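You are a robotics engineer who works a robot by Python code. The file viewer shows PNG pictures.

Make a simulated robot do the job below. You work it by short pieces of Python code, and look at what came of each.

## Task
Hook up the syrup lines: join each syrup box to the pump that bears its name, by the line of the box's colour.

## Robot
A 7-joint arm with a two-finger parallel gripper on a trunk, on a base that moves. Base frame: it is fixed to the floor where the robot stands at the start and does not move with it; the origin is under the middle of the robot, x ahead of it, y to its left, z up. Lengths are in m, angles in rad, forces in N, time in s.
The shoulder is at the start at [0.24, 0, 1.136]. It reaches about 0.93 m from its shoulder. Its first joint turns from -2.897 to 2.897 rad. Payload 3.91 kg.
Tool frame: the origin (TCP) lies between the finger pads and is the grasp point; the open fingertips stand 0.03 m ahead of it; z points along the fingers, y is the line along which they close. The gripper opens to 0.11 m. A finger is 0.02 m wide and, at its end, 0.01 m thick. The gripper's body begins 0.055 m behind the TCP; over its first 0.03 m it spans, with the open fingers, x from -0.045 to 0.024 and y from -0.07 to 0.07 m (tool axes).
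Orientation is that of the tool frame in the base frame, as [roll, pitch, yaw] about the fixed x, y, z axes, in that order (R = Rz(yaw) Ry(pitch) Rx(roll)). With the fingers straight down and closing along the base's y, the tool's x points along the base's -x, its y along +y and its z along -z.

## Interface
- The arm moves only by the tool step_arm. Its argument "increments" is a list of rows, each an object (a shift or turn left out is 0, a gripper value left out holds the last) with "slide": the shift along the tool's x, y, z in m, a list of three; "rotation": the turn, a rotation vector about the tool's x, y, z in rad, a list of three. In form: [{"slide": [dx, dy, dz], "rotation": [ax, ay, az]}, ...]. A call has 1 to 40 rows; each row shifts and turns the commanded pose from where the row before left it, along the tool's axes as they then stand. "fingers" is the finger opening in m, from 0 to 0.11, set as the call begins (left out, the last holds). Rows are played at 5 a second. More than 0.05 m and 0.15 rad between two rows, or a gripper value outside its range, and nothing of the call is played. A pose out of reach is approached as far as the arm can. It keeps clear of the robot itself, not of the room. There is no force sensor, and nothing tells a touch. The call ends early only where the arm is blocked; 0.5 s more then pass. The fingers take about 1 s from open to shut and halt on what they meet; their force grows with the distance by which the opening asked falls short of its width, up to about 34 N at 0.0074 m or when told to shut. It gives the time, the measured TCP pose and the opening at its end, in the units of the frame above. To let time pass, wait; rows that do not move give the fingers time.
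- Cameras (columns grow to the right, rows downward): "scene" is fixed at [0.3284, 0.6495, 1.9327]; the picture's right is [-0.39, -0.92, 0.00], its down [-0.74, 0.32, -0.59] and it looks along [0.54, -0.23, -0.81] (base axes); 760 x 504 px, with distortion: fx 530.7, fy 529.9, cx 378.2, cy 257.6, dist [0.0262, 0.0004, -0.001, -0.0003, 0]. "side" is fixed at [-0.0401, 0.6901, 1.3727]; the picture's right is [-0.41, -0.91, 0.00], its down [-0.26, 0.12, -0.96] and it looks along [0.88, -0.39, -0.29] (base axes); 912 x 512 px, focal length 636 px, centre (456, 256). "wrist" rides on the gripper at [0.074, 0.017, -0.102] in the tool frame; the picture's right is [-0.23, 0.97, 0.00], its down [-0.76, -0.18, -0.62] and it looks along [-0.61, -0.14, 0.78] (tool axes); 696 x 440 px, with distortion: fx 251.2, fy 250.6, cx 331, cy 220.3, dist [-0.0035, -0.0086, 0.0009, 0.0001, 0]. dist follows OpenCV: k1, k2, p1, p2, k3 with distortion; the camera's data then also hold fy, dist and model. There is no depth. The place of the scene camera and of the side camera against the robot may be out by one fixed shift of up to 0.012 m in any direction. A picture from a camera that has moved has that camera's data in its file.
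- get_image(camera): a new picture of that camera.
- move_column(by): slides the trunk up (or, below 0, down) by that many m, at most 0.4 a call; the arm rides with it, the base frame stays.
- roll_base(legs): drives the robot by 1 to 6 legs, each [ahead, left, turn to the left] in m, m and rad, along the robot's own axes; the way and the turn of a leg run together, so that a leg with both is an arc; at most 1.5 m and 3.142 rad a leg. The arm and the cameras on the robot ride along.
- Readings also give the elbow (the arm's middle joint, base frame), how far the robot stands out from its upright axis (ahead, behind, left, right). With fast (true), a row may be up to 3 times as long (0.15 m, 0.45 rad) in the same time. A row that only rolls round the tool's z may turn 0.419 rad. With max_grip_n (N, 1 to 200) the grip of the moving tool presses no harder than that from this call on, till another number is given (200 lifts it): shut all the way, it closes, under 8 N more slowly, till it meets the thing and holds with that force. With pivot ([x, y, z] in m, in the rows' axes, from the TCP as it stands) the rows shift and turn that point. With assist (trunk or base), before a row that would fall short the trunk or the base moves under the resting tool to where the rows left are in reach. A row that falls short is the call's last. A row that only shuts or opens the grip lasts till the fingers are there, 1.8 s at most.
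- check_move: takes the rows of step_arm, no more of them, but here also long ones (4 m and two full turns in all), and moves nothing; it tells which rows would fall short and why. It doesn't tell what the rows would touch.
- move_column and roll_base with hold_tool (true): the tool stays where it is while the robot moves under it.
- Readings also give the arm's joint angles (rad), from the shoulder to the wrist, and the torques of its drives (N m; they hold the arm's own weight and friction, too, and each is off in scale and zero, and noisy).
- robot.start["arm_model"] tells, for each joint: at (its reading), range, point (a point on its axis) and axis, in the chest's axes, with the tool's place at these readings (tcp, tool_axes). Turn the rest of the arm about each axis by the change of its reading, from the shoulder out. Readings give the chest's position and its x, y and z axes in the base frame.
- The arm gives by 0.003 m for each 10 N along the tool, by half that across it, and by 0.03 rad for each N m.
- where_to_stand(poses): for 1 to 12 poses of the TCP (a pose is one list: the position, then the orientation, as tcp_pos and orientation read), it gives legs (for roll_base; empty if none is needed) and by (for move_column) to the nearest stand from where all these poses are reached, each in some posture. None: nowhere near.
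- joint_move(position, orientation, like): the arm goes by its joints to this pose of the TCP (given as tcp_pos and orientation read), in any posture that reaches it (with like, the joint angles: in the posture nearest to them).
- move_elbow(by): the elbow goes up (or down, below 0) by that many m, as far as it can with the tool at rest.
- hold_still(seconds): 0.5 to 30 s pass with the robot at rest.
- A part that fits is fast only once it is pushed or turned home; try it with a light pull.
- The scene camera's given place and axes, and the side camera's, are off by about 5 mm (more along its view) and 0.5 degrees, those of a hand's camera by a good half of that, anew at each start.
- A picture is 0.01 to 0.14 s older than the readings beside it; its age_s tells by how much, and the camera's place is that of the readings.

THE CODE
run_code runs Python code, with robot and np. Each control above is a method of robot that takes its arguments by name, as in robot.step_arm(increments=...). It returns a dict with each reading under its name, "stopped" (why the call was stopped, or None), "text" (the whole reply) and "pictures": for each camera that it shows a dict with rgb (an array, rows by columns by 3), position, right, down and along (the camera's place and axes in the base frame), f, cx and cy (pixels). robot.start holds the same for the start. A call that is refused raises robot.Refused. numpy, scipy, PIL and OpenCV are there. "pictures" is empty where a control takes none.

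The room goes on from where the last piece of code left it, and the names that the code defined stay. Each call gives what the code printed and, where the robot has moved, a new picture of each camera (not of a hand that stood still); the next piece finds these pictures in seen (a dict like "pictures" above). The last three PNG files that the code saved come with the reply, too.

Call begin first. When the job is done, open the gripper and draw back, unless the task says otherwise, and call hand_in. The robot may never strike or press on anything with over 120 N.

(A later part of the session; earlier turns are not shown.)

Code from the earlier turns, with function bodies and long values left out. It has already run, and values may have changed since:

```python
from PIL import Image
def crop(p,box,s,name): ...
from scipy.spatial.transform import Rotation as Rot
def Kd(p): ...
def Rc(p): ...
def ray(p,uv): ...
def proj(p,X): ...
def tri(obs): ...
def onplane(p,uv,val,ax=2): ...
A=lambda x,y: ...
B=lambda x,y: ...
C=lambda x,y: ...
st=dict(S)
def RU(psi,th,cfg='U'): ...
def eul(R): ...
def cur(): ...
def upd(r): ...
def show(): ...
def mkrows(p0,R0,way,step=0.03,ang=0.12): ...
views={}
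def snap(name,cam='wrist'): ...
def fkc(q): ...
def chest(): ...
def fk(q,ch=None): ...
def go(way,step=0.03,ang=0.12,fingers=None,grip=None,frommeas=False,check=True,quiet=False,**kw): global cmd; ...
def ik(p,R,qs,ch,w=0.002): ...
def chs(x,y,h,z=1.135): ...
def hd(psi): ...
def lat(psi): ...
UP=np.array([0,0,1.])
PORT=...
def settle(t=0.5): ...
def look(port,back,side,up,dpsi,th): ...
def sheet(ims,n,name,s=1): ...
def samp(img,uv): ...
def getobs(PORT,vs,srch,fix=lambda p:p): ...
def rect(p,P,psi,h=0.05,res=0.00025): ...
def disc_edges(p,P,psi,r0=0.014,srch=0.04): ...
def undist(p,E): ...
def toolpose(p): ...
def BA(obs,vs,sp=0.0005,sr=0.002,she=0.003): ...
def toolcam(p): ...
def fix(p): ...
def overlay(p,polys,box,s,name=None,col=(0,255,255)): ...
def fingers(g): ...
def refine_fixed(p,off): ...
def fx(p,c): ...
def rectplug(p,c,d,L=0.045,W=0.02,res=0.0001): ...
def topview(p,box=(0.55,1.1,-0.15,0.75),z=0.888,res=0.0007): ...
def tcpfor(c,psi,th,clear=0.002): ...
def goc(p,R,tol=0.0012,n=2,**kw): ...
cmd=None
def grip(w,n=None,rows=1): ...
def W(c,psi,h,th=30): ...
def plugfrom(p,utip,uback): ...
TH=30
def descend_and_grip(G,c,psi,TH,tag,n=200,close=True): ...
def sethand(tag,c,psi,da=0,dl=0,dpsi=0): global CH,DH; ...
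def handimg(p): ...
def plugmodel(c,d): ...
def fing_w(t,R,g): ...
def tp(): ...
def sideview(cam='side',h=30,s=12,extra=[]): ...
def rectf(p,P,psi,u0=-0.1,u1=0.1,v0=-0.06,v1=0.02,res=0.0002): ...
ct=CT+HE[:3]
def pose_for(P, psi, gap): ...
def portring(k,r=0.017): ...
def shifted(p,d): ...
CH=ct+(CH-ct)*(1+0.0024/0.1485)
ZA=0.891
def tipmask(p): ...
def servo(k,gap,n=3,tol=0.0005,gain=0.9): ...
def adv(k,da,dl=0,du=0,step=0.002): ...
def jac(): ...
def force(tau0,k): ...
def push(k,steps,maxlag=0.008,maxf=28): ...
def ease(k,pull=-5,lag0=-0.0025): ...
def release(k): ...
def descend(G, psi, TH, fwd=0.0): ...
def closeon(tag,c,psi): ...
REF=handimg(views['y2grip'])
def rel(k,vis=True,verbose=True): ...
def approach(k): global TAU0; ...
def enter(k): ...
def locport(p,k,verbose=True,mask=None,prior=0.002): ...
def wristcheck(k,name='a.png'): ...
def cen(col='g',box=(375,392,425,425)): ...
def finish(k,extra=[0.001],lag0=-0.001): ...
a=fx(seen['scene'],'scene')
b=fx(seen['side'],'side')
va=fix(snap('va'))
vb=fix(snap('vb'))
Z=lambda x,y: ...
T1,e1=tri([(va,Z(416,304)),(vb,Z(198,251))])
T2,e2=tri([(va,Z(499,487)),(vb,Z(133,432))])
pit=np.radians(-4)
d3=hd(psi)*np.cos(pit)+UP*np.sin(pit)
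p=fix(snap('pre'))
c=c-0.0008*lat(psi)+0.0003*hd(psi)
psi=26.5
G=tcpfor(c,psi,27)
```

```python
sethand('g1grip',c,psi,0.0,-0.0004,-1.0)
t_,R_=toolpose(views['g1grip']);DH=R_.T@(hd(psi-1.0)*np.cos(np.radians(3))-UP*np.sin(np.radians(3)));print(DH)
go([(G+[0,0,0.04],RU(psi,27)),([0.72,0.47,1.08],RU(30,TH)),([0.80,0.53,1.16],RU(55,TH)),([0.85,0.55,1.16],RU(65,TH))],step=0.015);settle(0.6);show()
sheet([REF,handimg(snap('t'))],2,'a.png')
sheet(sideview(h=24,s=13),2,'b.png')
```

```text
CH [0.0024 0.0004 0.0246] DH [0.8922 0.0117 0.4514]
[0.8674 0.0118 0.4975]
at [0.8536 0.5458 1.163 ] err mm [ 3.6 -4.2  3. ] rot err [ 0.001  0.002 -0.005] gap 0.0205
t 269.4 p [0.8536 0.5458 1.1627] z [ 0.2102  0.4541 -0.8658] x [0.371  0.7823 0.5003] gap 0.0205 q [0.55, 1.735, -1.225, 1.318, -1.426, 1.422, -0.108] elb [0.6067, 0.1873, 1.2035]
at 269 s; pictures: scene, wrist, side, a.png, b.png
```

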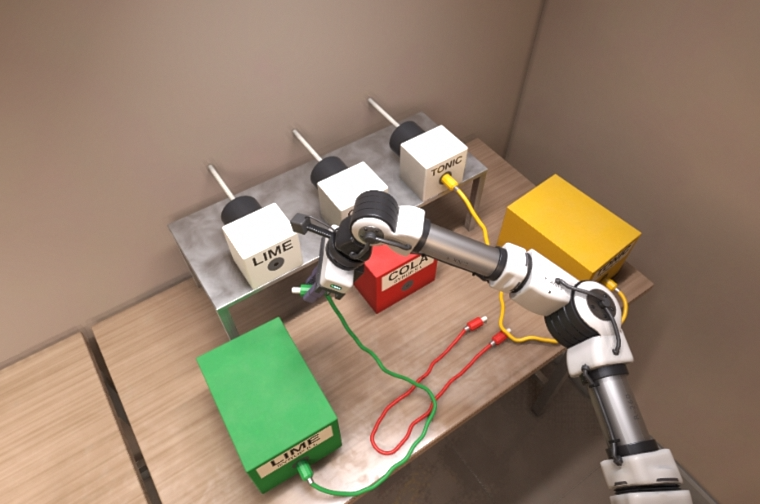

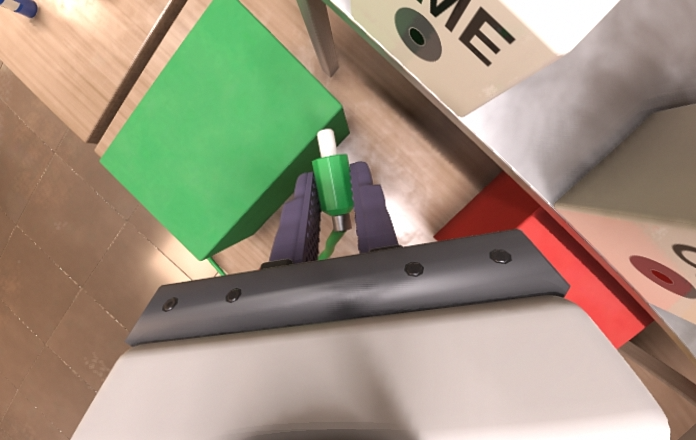

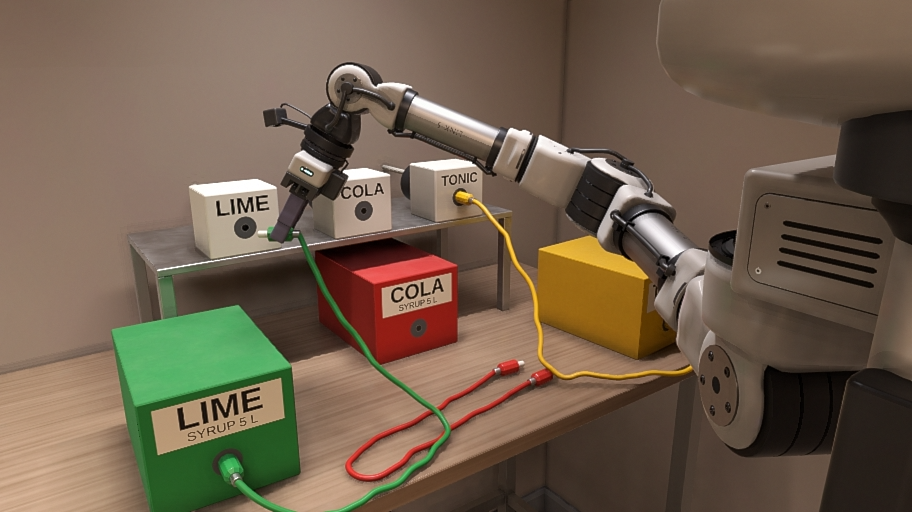

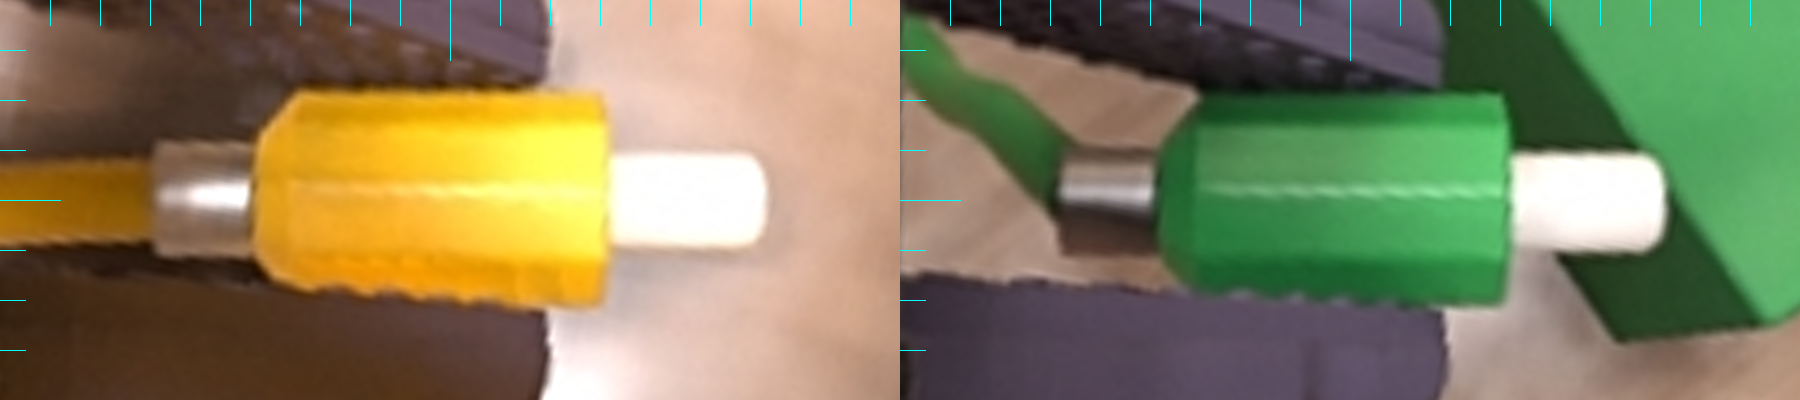

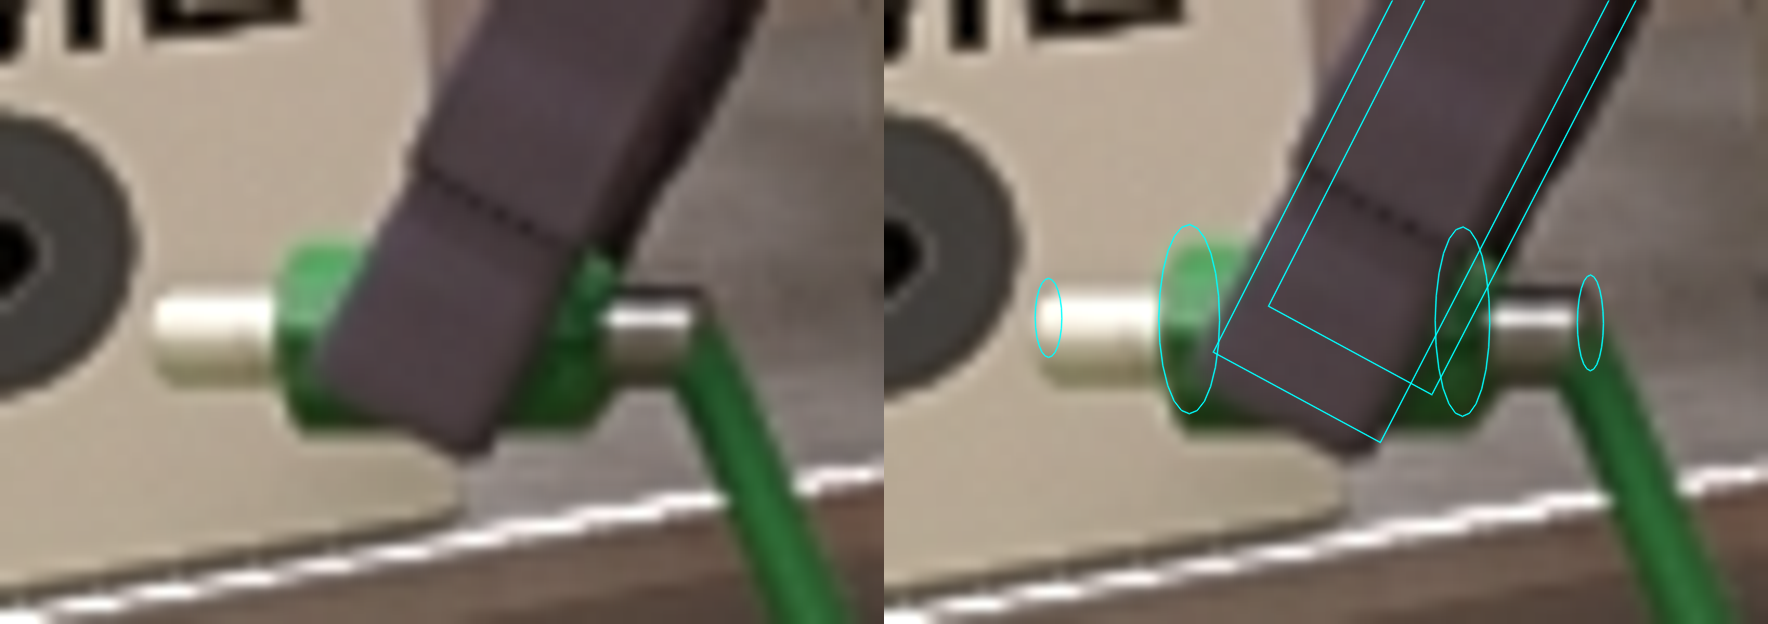

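```python
CH=ct+(CH-ct)*(1+0.0015/0.146);DH=Rot.from_rotvec([0,-np.radians(0.7),0]).apply(DH);print(CH,DH)
P,ps=PORT['limeP'];t,R=pose_for(P,ps,0.05);go((t,R),step=0.015)
approach('limeP');wristcheck('limeP')
```

```text
[0.0017 0.0002 0.0259] [0.8612 0.0118 0.5081]
at [0.8517 0.5782 1.1564] err mm [ 1.8 -0.2  0.3] rot err [0.005 0.009 0.003] gap 0.0207
at [0.8687 0.5804 1.1561] err mm [-0.8 -1.8 -0. ] rot err [ 0.002  0.008 -0.008] gap 0.0207
t 272.2 p [0.8687 0.5804 1.1561] z [ 0.4915  0.1028 -0.8648] x [0.8481 0.1693 0.5021] gap 0.0207 q [0.382, 1.892, -1.443, 1.299, -1.716, 1.463, 0.949] elb [0.6025, 0.2499, 1.2514]
t 272.2 tip(ax,lat,up) mm [-29.8  -1.9  -0.1] raw [-30.6  -1.8  -0.3] yaw,pitch deg [-0.4 -0.4] lag [-0.4 -1.6  0. ]
t 273.4 tip(ax,lat,up) mm [-12.6  -0.4   0.9] raw [-12.4  -0.6   1. ] yaw,pitch deg [-0.3 -0.4] lag [ 1.  -2.1  1.2]
t 274.1 tip(ax,lat,up) mm [-12.5  -0.3  -1.3] raw [-11.6  -0.   -1.6] yaw,pitch deg [-0.4 -0.5] lag [ 1.1 -1.9 -0.5]
t 274.1 tip(ax,lat,up) mm [-12.5  -0.3  -1.2] raw [-11.6  -0.   -1.6] yaw,pitch deg [-0.4 -0.5] lag [ 1.1 -1.9 -0.5]
t 275.1 tip(ax,lat,up) mm [-2.2  0.1  0.8] raw [-2.3  0.4  0.8] yaw,pitch deg [-0.3 -0.5] lag [ 2.  -1.9  0.8]
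t 275.5 tip(ax,lat,up) mm [-3.5  0.8 -0.3] raw [-3.5  0.7 -0.5] yaw,pitch deg [-0.4 -0.4] lag [ 1.5 -1.4  0.1]
t 276.0 tip(ax,lat,up) mm [-3.2  0.4  0.1] raw [-2.7  0.1  0. ] yaw,pitch deg [-0.3 -0.4] lag [ 1.8 -1.3  0.4]
locport limeP d mm [-0.54  0.17  0.21] n 62 rms px 0.1
at 276 s; pictures: scene, wrist, side, b.png, a.png
```

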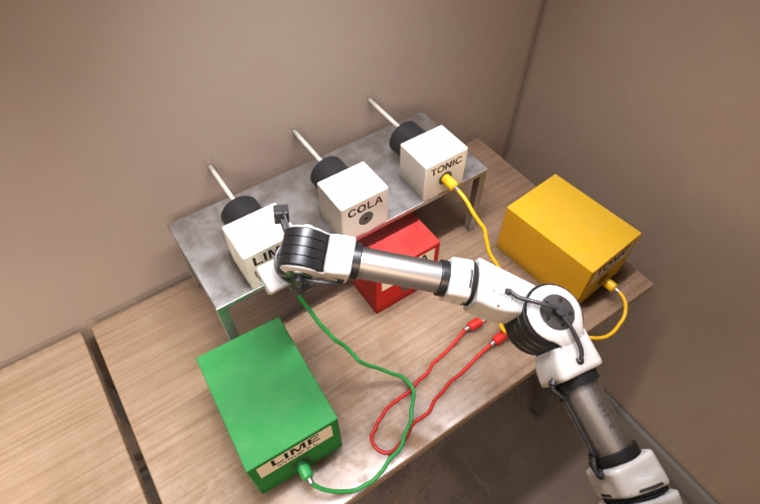

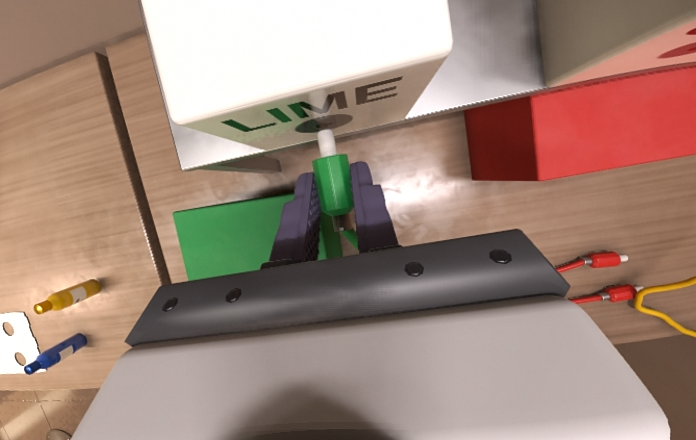

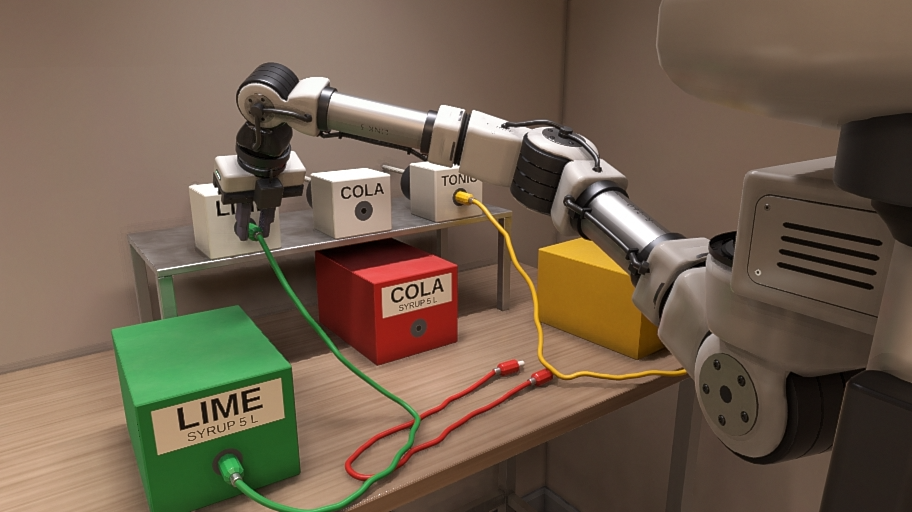

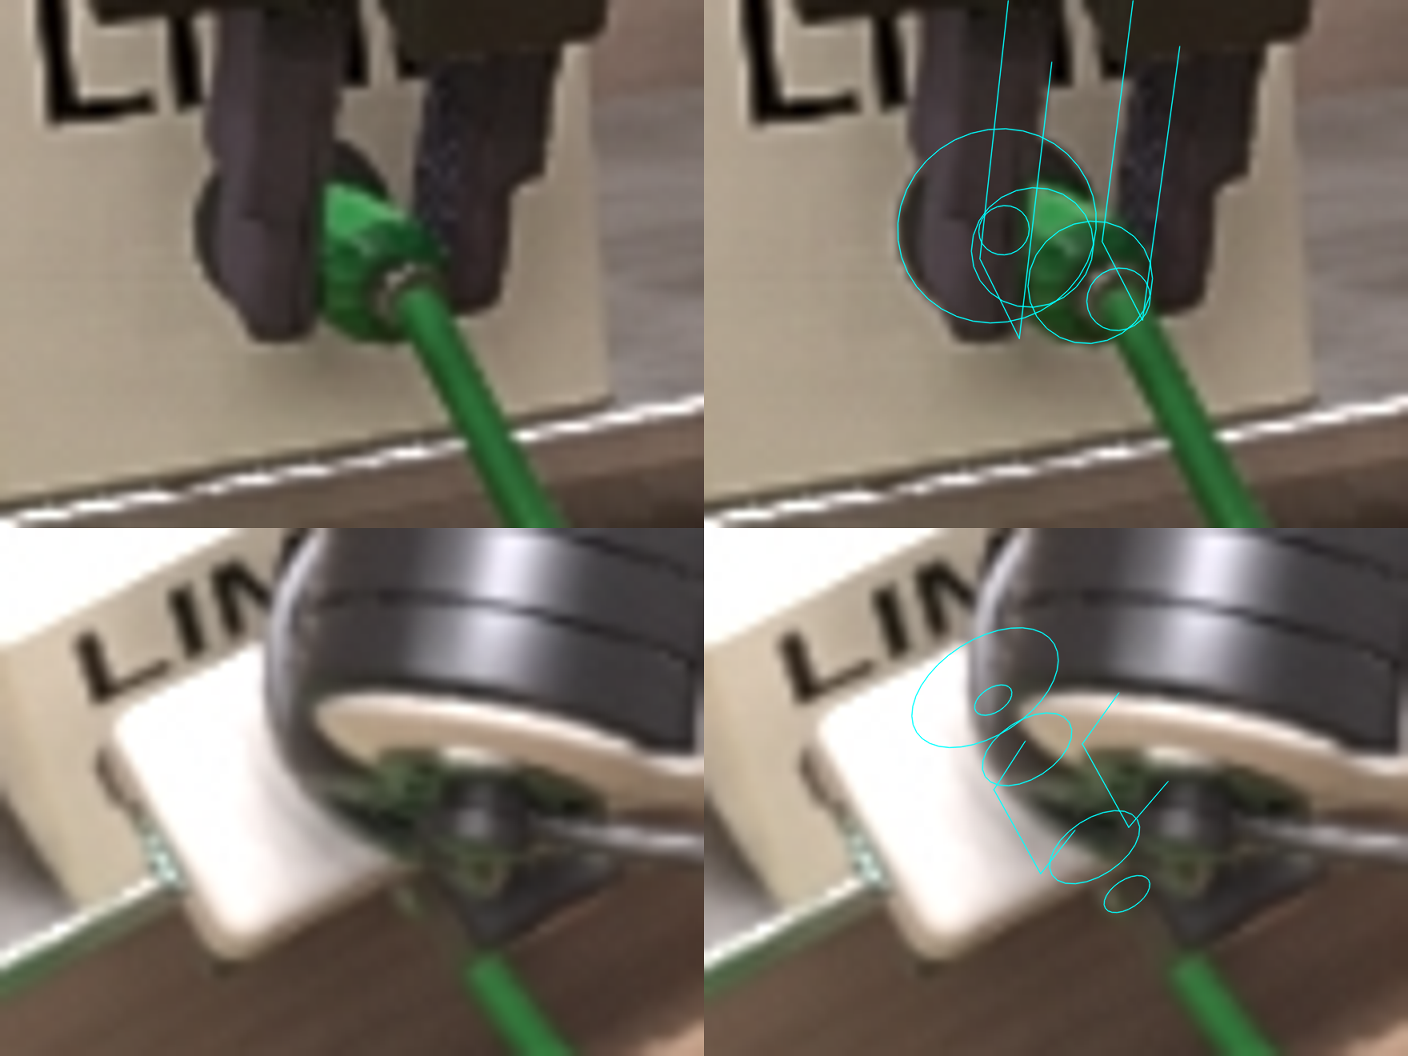

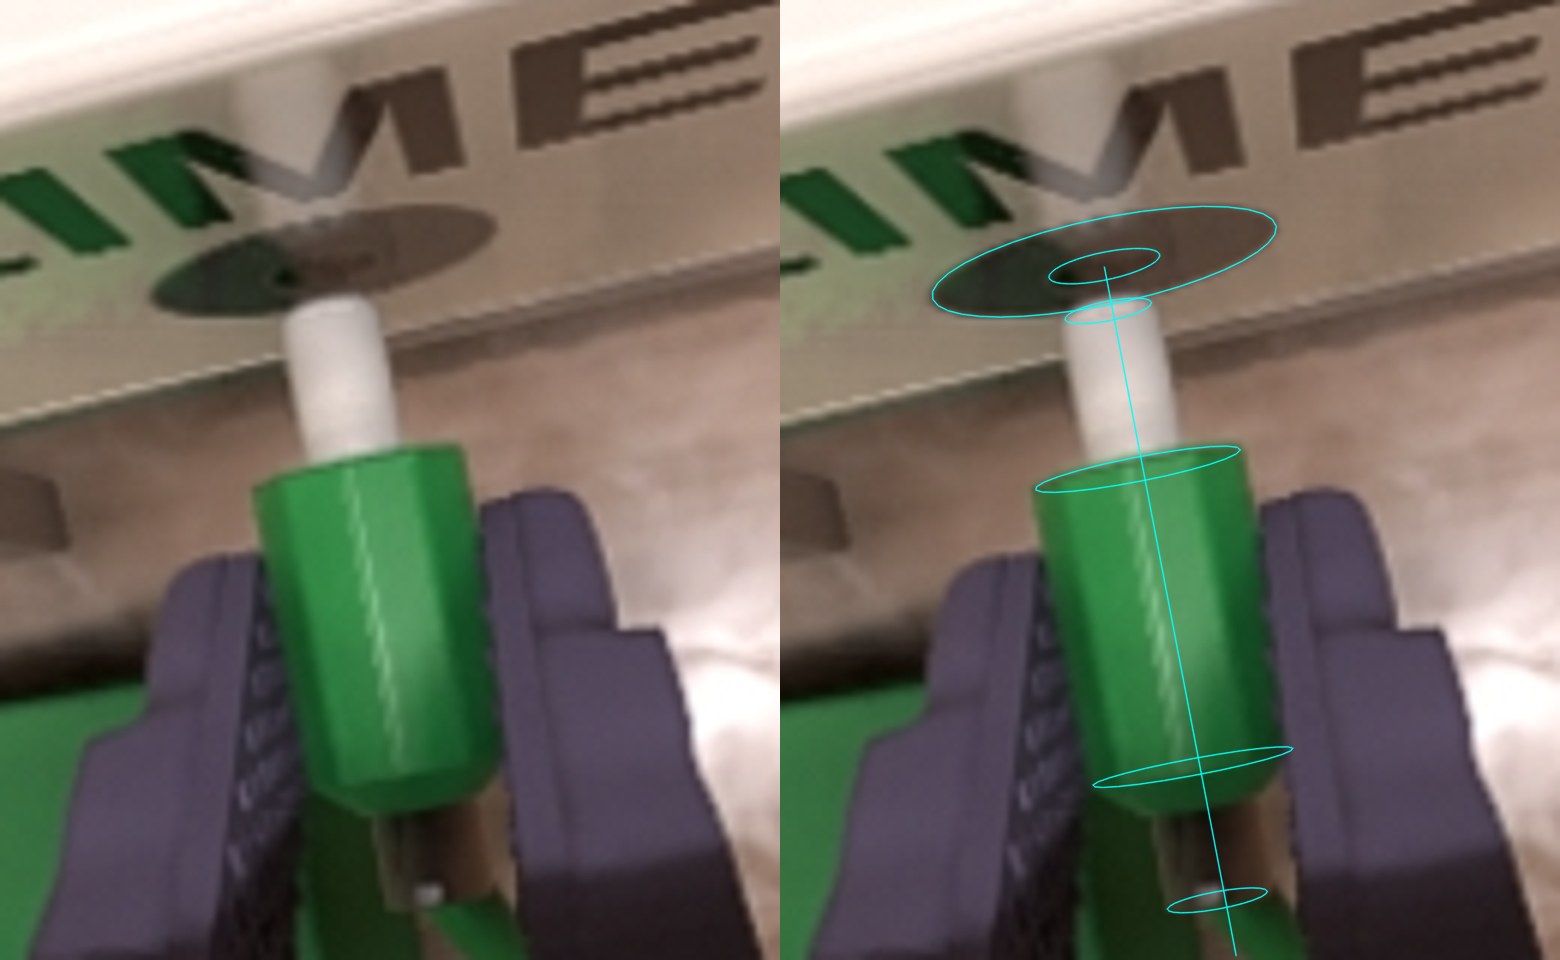

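```python
TAU0=np.array(st['joint torques'])
ims,ok=enter('limeP')
if ok: ims+=push('limeP',[0.003,0.003,0.002,0.002,0.002,0.0015,0.0015,0.0015],maxf=21)
sheet(ims,4,'a.png',0.8)
```

```text
t 276.7 tip(ax,lat,up) mm [-0.2  0.1 -1. ] raw [-0.2  0.1 -1. ] yaw,pitch deg [-0.3 -0.5] lag [ 1.4 -1.4 -0.5]
   force [ 0.1 -0.6  0.3]
t 277.3 tip(ax,lat,up) mm [ 0.9 -0.3  0.4] raw [ 0.9 -0.3  0.4] yaw,pitch deg [-0.3 -0.4] lag [ 0.  -1.8  0.7]
   force [ 0.2 -0.3 -0. ]
t 278.1 tip(ax,lat,up) mm [4.4 0.4 0.4] raw [4.4 0.4 0.4] yaw,pitch deg [-0.2 -0.6] lag [ 1.1 -1.2  0.9]
   force [ 2.6 -0.3  0.5]
t 279.0 tip(ax,lat,up) mm [ 5.4  0.4 -0. ] raw [ 5.4  0.4 -0. ] yaw,pitch deg [-0.1 -0.8] lag [-0.4 -1.2  0.7]
   force [ 4.9 -0.6  2. ]
t 279.9 tip(ax,lat,up) mm [ 8.6 -0.2  0.4] raw [ 8.6 -0.2  0.4] yaw,pitch deg [-0.1 -0.8] lag [-0.2 -1.8  1. ]
   force [ 4.4 -0.9  1.4]
t 280.6 tip(ax,lat,up) mm [10.5 -0.5 -0.4] raw [10.5 -0.5 -0.4] yaw,pitch deg [-0.2 -0.9] lag [-1.3 -2.1  0.3]
   force [ 7.6 -0.2  2. ]
t 281.1 tip(ax,lat,up) mm [11.   0.4  0.2] raw [11.   0.4  0.2] yaw,pitch deg [-0.2 -1.1] lag [-2.6 -1.1  1.1]
   force [10.7  1.   2.3]
t 281.8 tip(ax,lat,up) mm [12.2  0.4  0.1] raw [12.2  0.4  0.1] yaw,pitch deg [-0.3 -1.4] lag [-3.3 -1.1  1.1]
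   force [16.2  2.   3.4]
t 282.6 tip(ax,lat,up) mm [15.2  0.1  0.4] raw [15.2  0.1  0.4] yaw,pitch deg [-0.3 -1.3] lag [-2.4 -1.3  1.5]
   force [14.5  2.3  3.2]
t 283.1 tip(ax,lat,up) mm [16.1 -0.7 -0.6] raw [16.1 -0.7 -0.6] yaw,pitch deg [-0.4 -1.3] lag [-3.  -2.1  0.5]
   force [15.4  2.2  3.5]
t 283.4 tip(ax,lat,up) mm [16.  -0.7 -0.5] raw [16.  -0.7 -0.5] yaw,pitch deg [-0.4 -1.4] lag [-4.6 -2.1  0.6]
   force [20.1  4.2  4.6]
t 283.7 tip(ax,lat,up) mm [16.7 -0.3 -1.1] raw [16.7 -0.3 -1.1] yaw,pitch deg [-0.3 -1.6] lag [-5.3 -1.7  0.1]
   force [25.1  3.9  5.6]
at 284 s; pictures: scene, wrist, side, a.png
```

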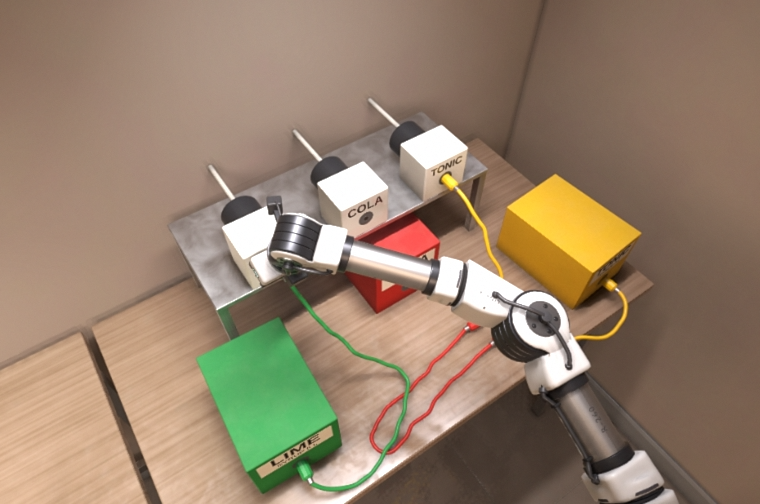

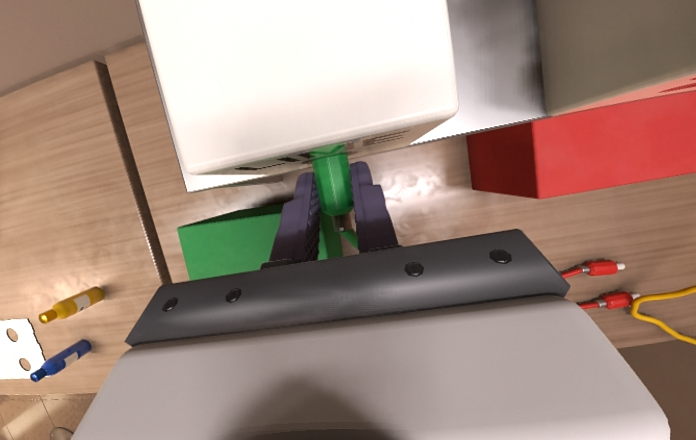

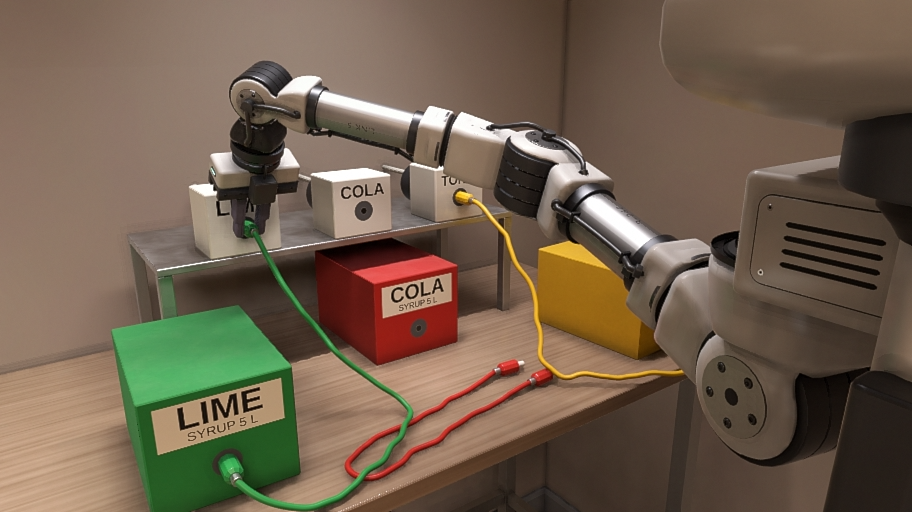

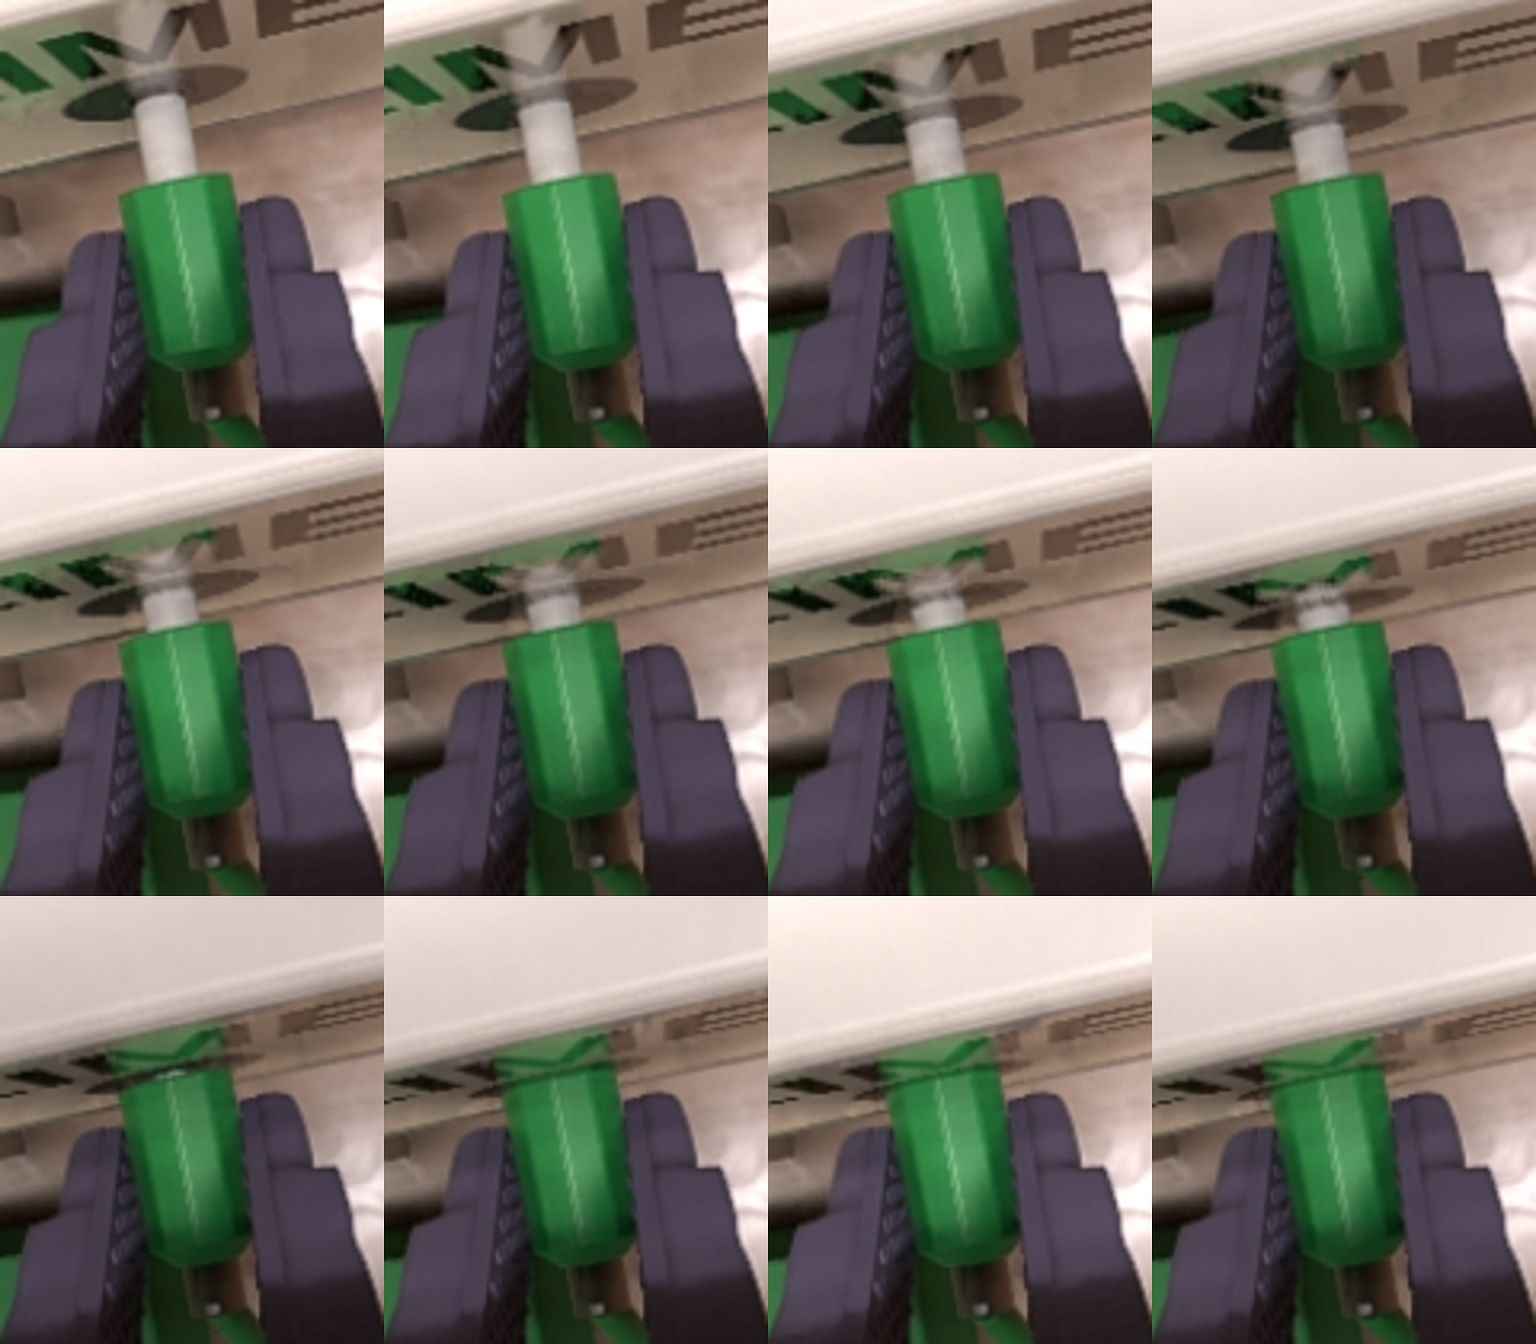

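```python
if finish('limeP',extra=None,lag0=0.0):
    go([(cmd[0]+[-0.03,-0.01,0.04],cmd[1]),([0.80,0.36,1.20],RU(-10,TH)),([0.74,0.27,1.10],RU(-50,TH))],fingers=0.1);settle();show()
    p=fix(snap('ov'));Image.fromarray(topview(p,(0.6,0.95,0.0,0.45),z=ZA,res=0.0004)).save('c.png')
```

```text
t 283.7 tip(ax,lat,up) mm [16.7 -0.3 -1.1] raw [16.7 -0.3 -1.1] yaw,pitch deg [-0.3 -1.6] lag [-5.3 -1.7  0.1]
t 284.3 tip(ax,lat,up) mm [16.4 -0.1 -0.3] raw [16.4 -0.1 -0.3] yaw,pitch deg [-0.3 -0.9] lag [-0.6 -1.6  0.4]
   force [7.3 0.1 2.6]
t 284.6 tip(ax,lat,up) mm [16.6  0.2 -0.2] raw [16.6  0.2 -0.2] yaw,pitch deg [-0.3 -0.7] lag [ 1.  -1.3  0.3]
   force [ 3.7 -0.1  2. ]
t 285.0 tip(ax,lat,up) mm [16.2  0.2  0. ] raw [16.2  0.2  0. ] yaw,pitch deg [-0.4 -0.5] lag [ 2.2 -1.2  0.5]
   force [-0.8 -0.6  1. ]
t 285.5 tip(ax,lat,up) mm [16.7 -0.  -0.1] raw [16.7 -0.  -0.1] yaw,pitch deg [-0.4 -0.1] lag [ 3.9 -1.5  0. ]
   force [-7.6 -1.5 -0.4]
t 285.5 tip(ax,lat,up) mm [16.7 -0.  -0.1] raw [16.7 -0.  -0.1] yaw,pitch deg [-0.4 -0.1] lag [ 3.9 -1.5  0. ]
gap 0.0445 [0.9152, 0.5913, 1.157]
at [0.8899 0.5869 1.2084] err mm [ 1.3 -0.8  2.3] rot err [ 0.004  0.01  -0.005] gap 0.0445
holds True
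at [0.741  0.2673 1.1033] err mm [ 1.  -2.7  3.3] rot err [ 0.002  0.01  -0.002] gap 0.0996
t 293.4 p [0.7411 0.2674 1.1035] z [ 0.312  -0.3823 -0.8698] x [ 0.5602 -0.6654  0.4934] gap 0.0996 q [1.101, 1.878, -1.363, 2.007, -1.681, 1.838, 1.946] elb [0.5014, 0.0332, 1.2526]
at 293 s; pictures: scene, wrist, side, a.png, b.png, c.png
```

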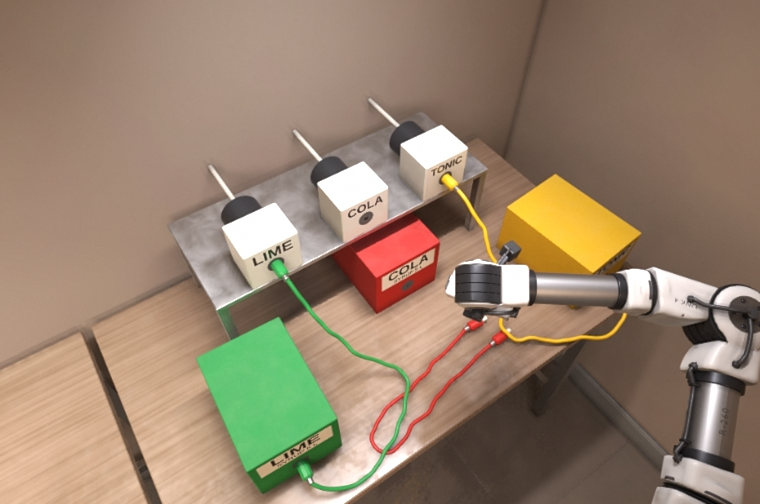

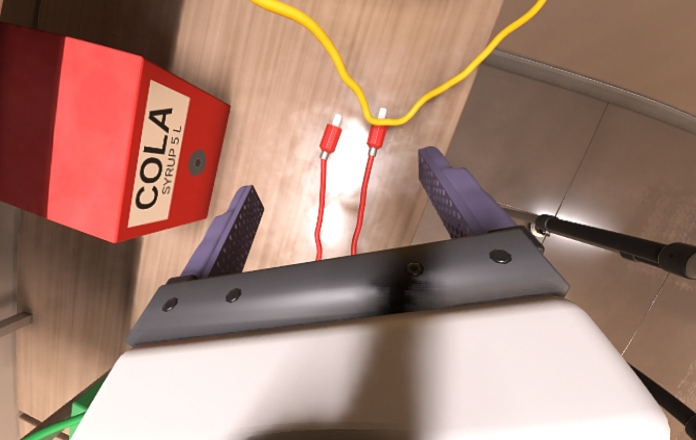

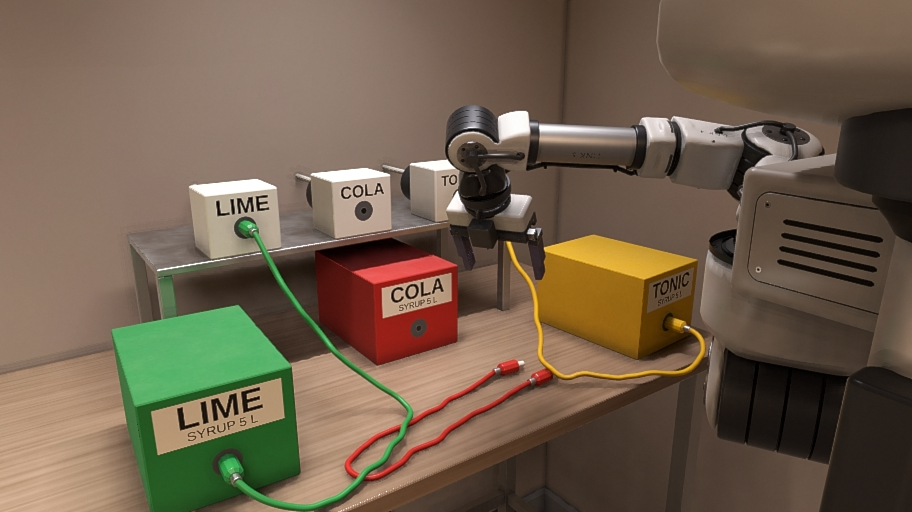

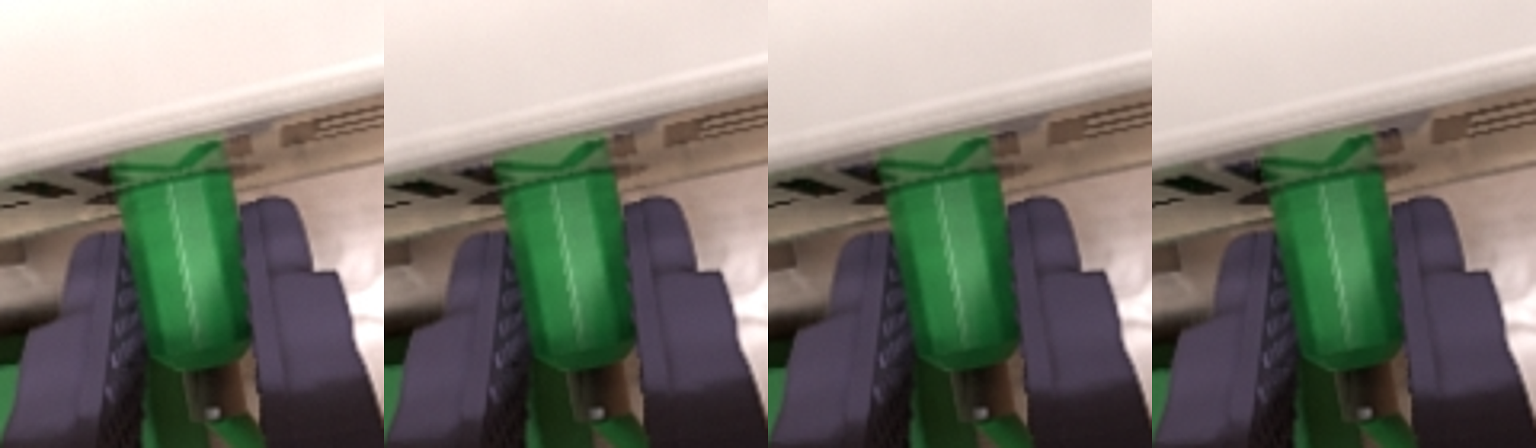

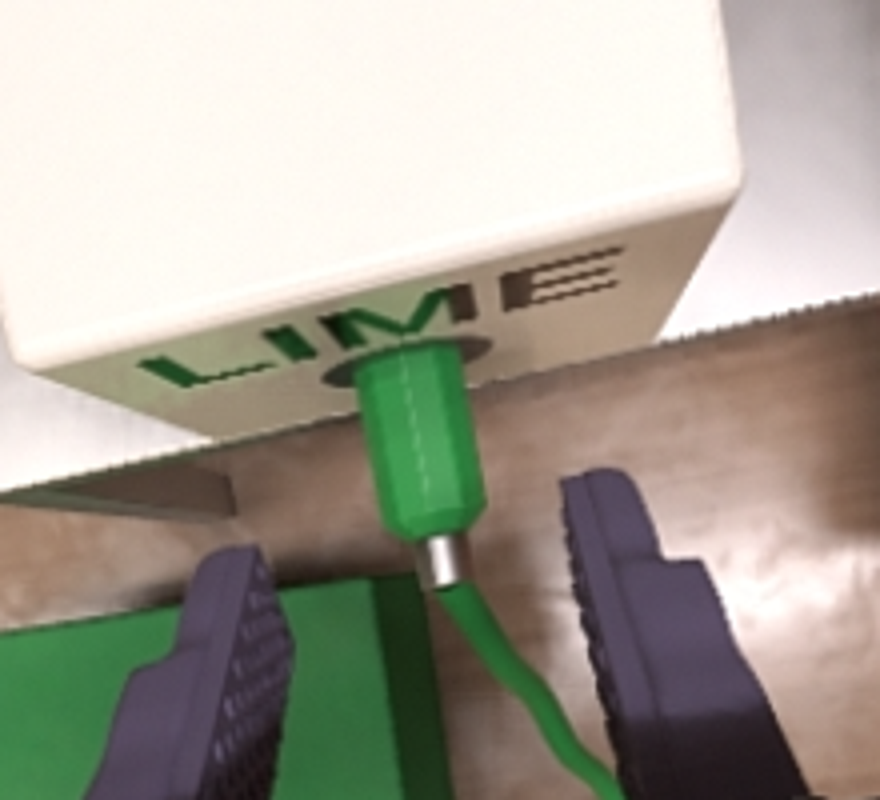

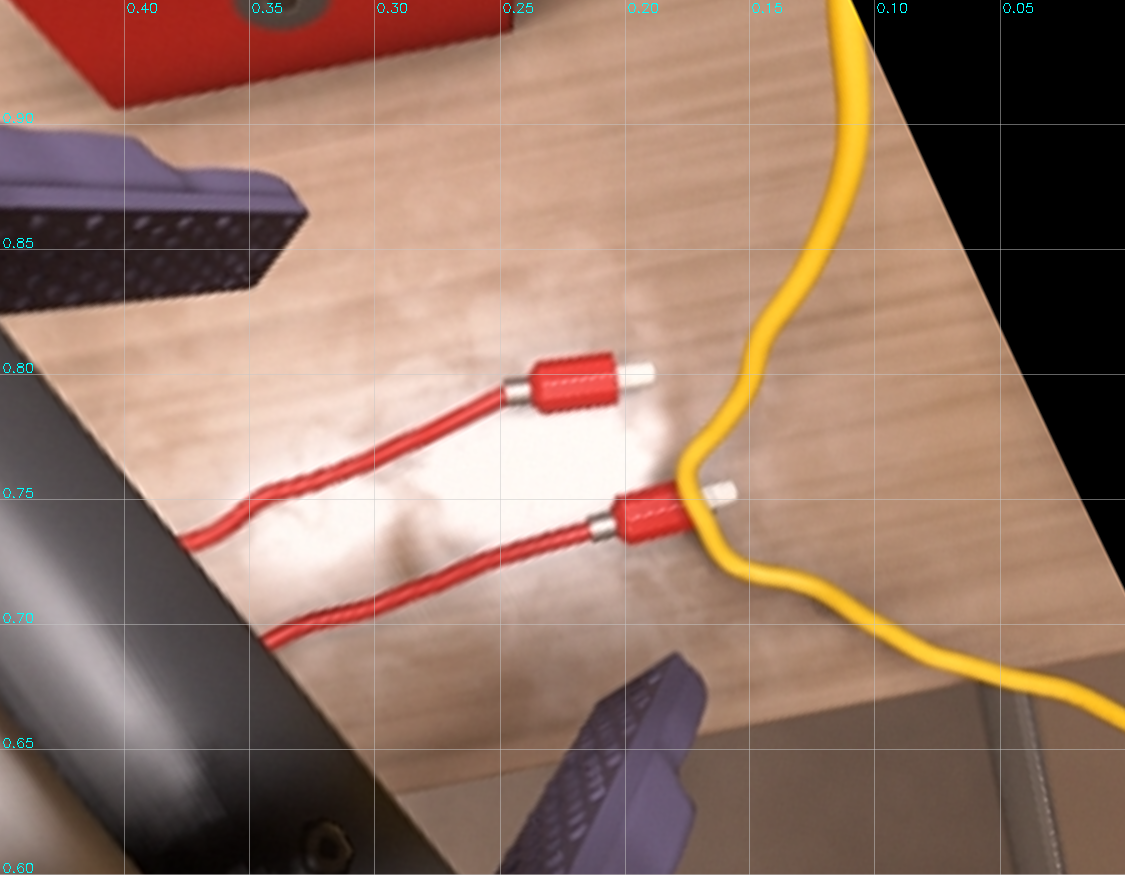

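```python
c=np.array([0.7963,0.2195,ZA]);psi=-82.5;G=tcpfor(c,psi,TH)
go([(G-0.02*hd(psi)+[0,0,0.10],RU(psi,TH)),(G+[0,0,0.04],RU(psi,TH))],fingers=0.042,step=0.02);show()
p=fix(snap('pre'));Image.fromarray(rectplug(p,c,hd(psi))).save('b.png')
print(tri([(fx(seen['scene'],'scene'),(507,336)),(fx(seen['side'],'side'),(558,375))]))
```

```text
at [0.7918 0.233  0.9551] err mm [-2.7 -0.5  1.6] rot err [ 0.001  0.006 -0.004] gap 0.0416
t 295.7 p [0.7918 0.233  0.9551] z [ 0.058  -0.4953 -0.8668] x [ 0.1122 -0.8595  0.4986] gap 0.0416 q [0.929, 1.803, -1.778, 1.724, -1.714, 1.726, 2.405] elb [0.5448, 0.0697, 1.2102]
(array([0.7403, 0.1649, 0.8905]), array([0.0049, 0.0049]))
at 296 s; pictures: scene, wrist, side, b.png
```

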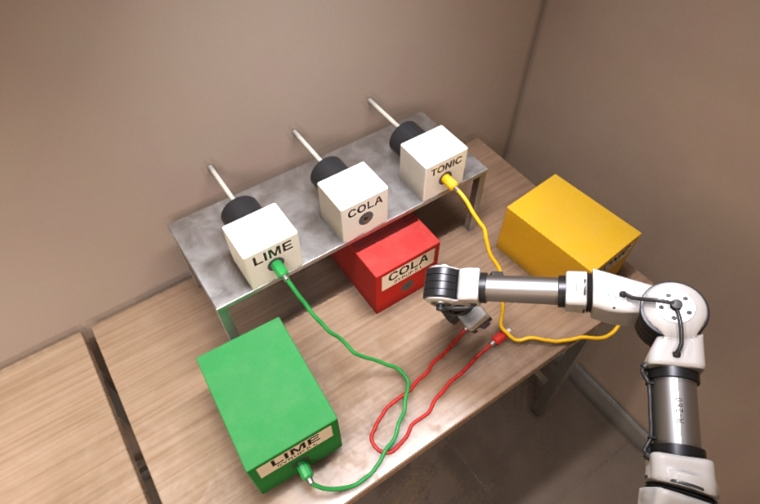

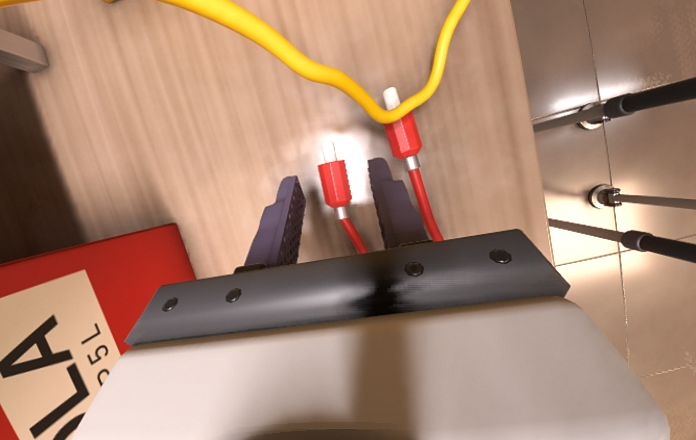

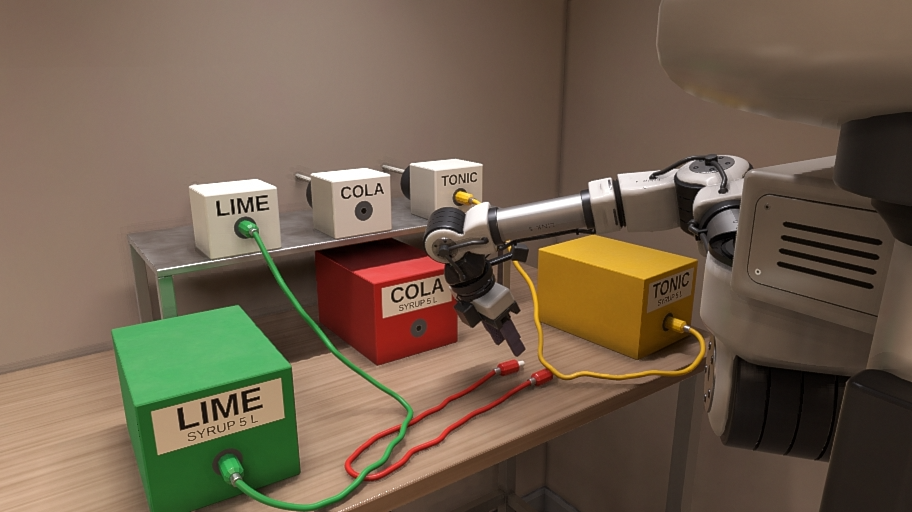

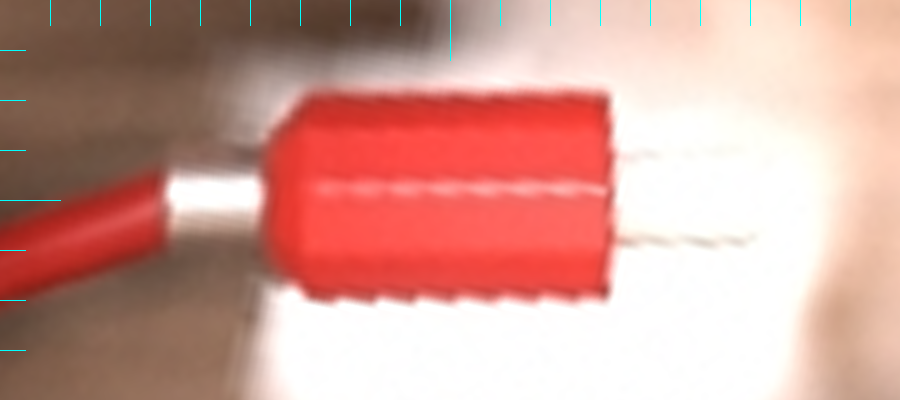

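```python
c=c+0.0003*lat(psi)+0.0007*hd(psi);psi+=0.3;G=tcpfor(c,psi,TH)
descend(G,psi,TH);closeon('r1',c,psi)
```

```text
descend err mm [ 0.4  1.1 -0.8]
gap 0.0206 [0.7942, 0.2336, 0.9127]
gap 0.0205 [0.7942, 0.2336, 0.9127]
at 300 s; pictures: scene, wrist, side, a.png
```

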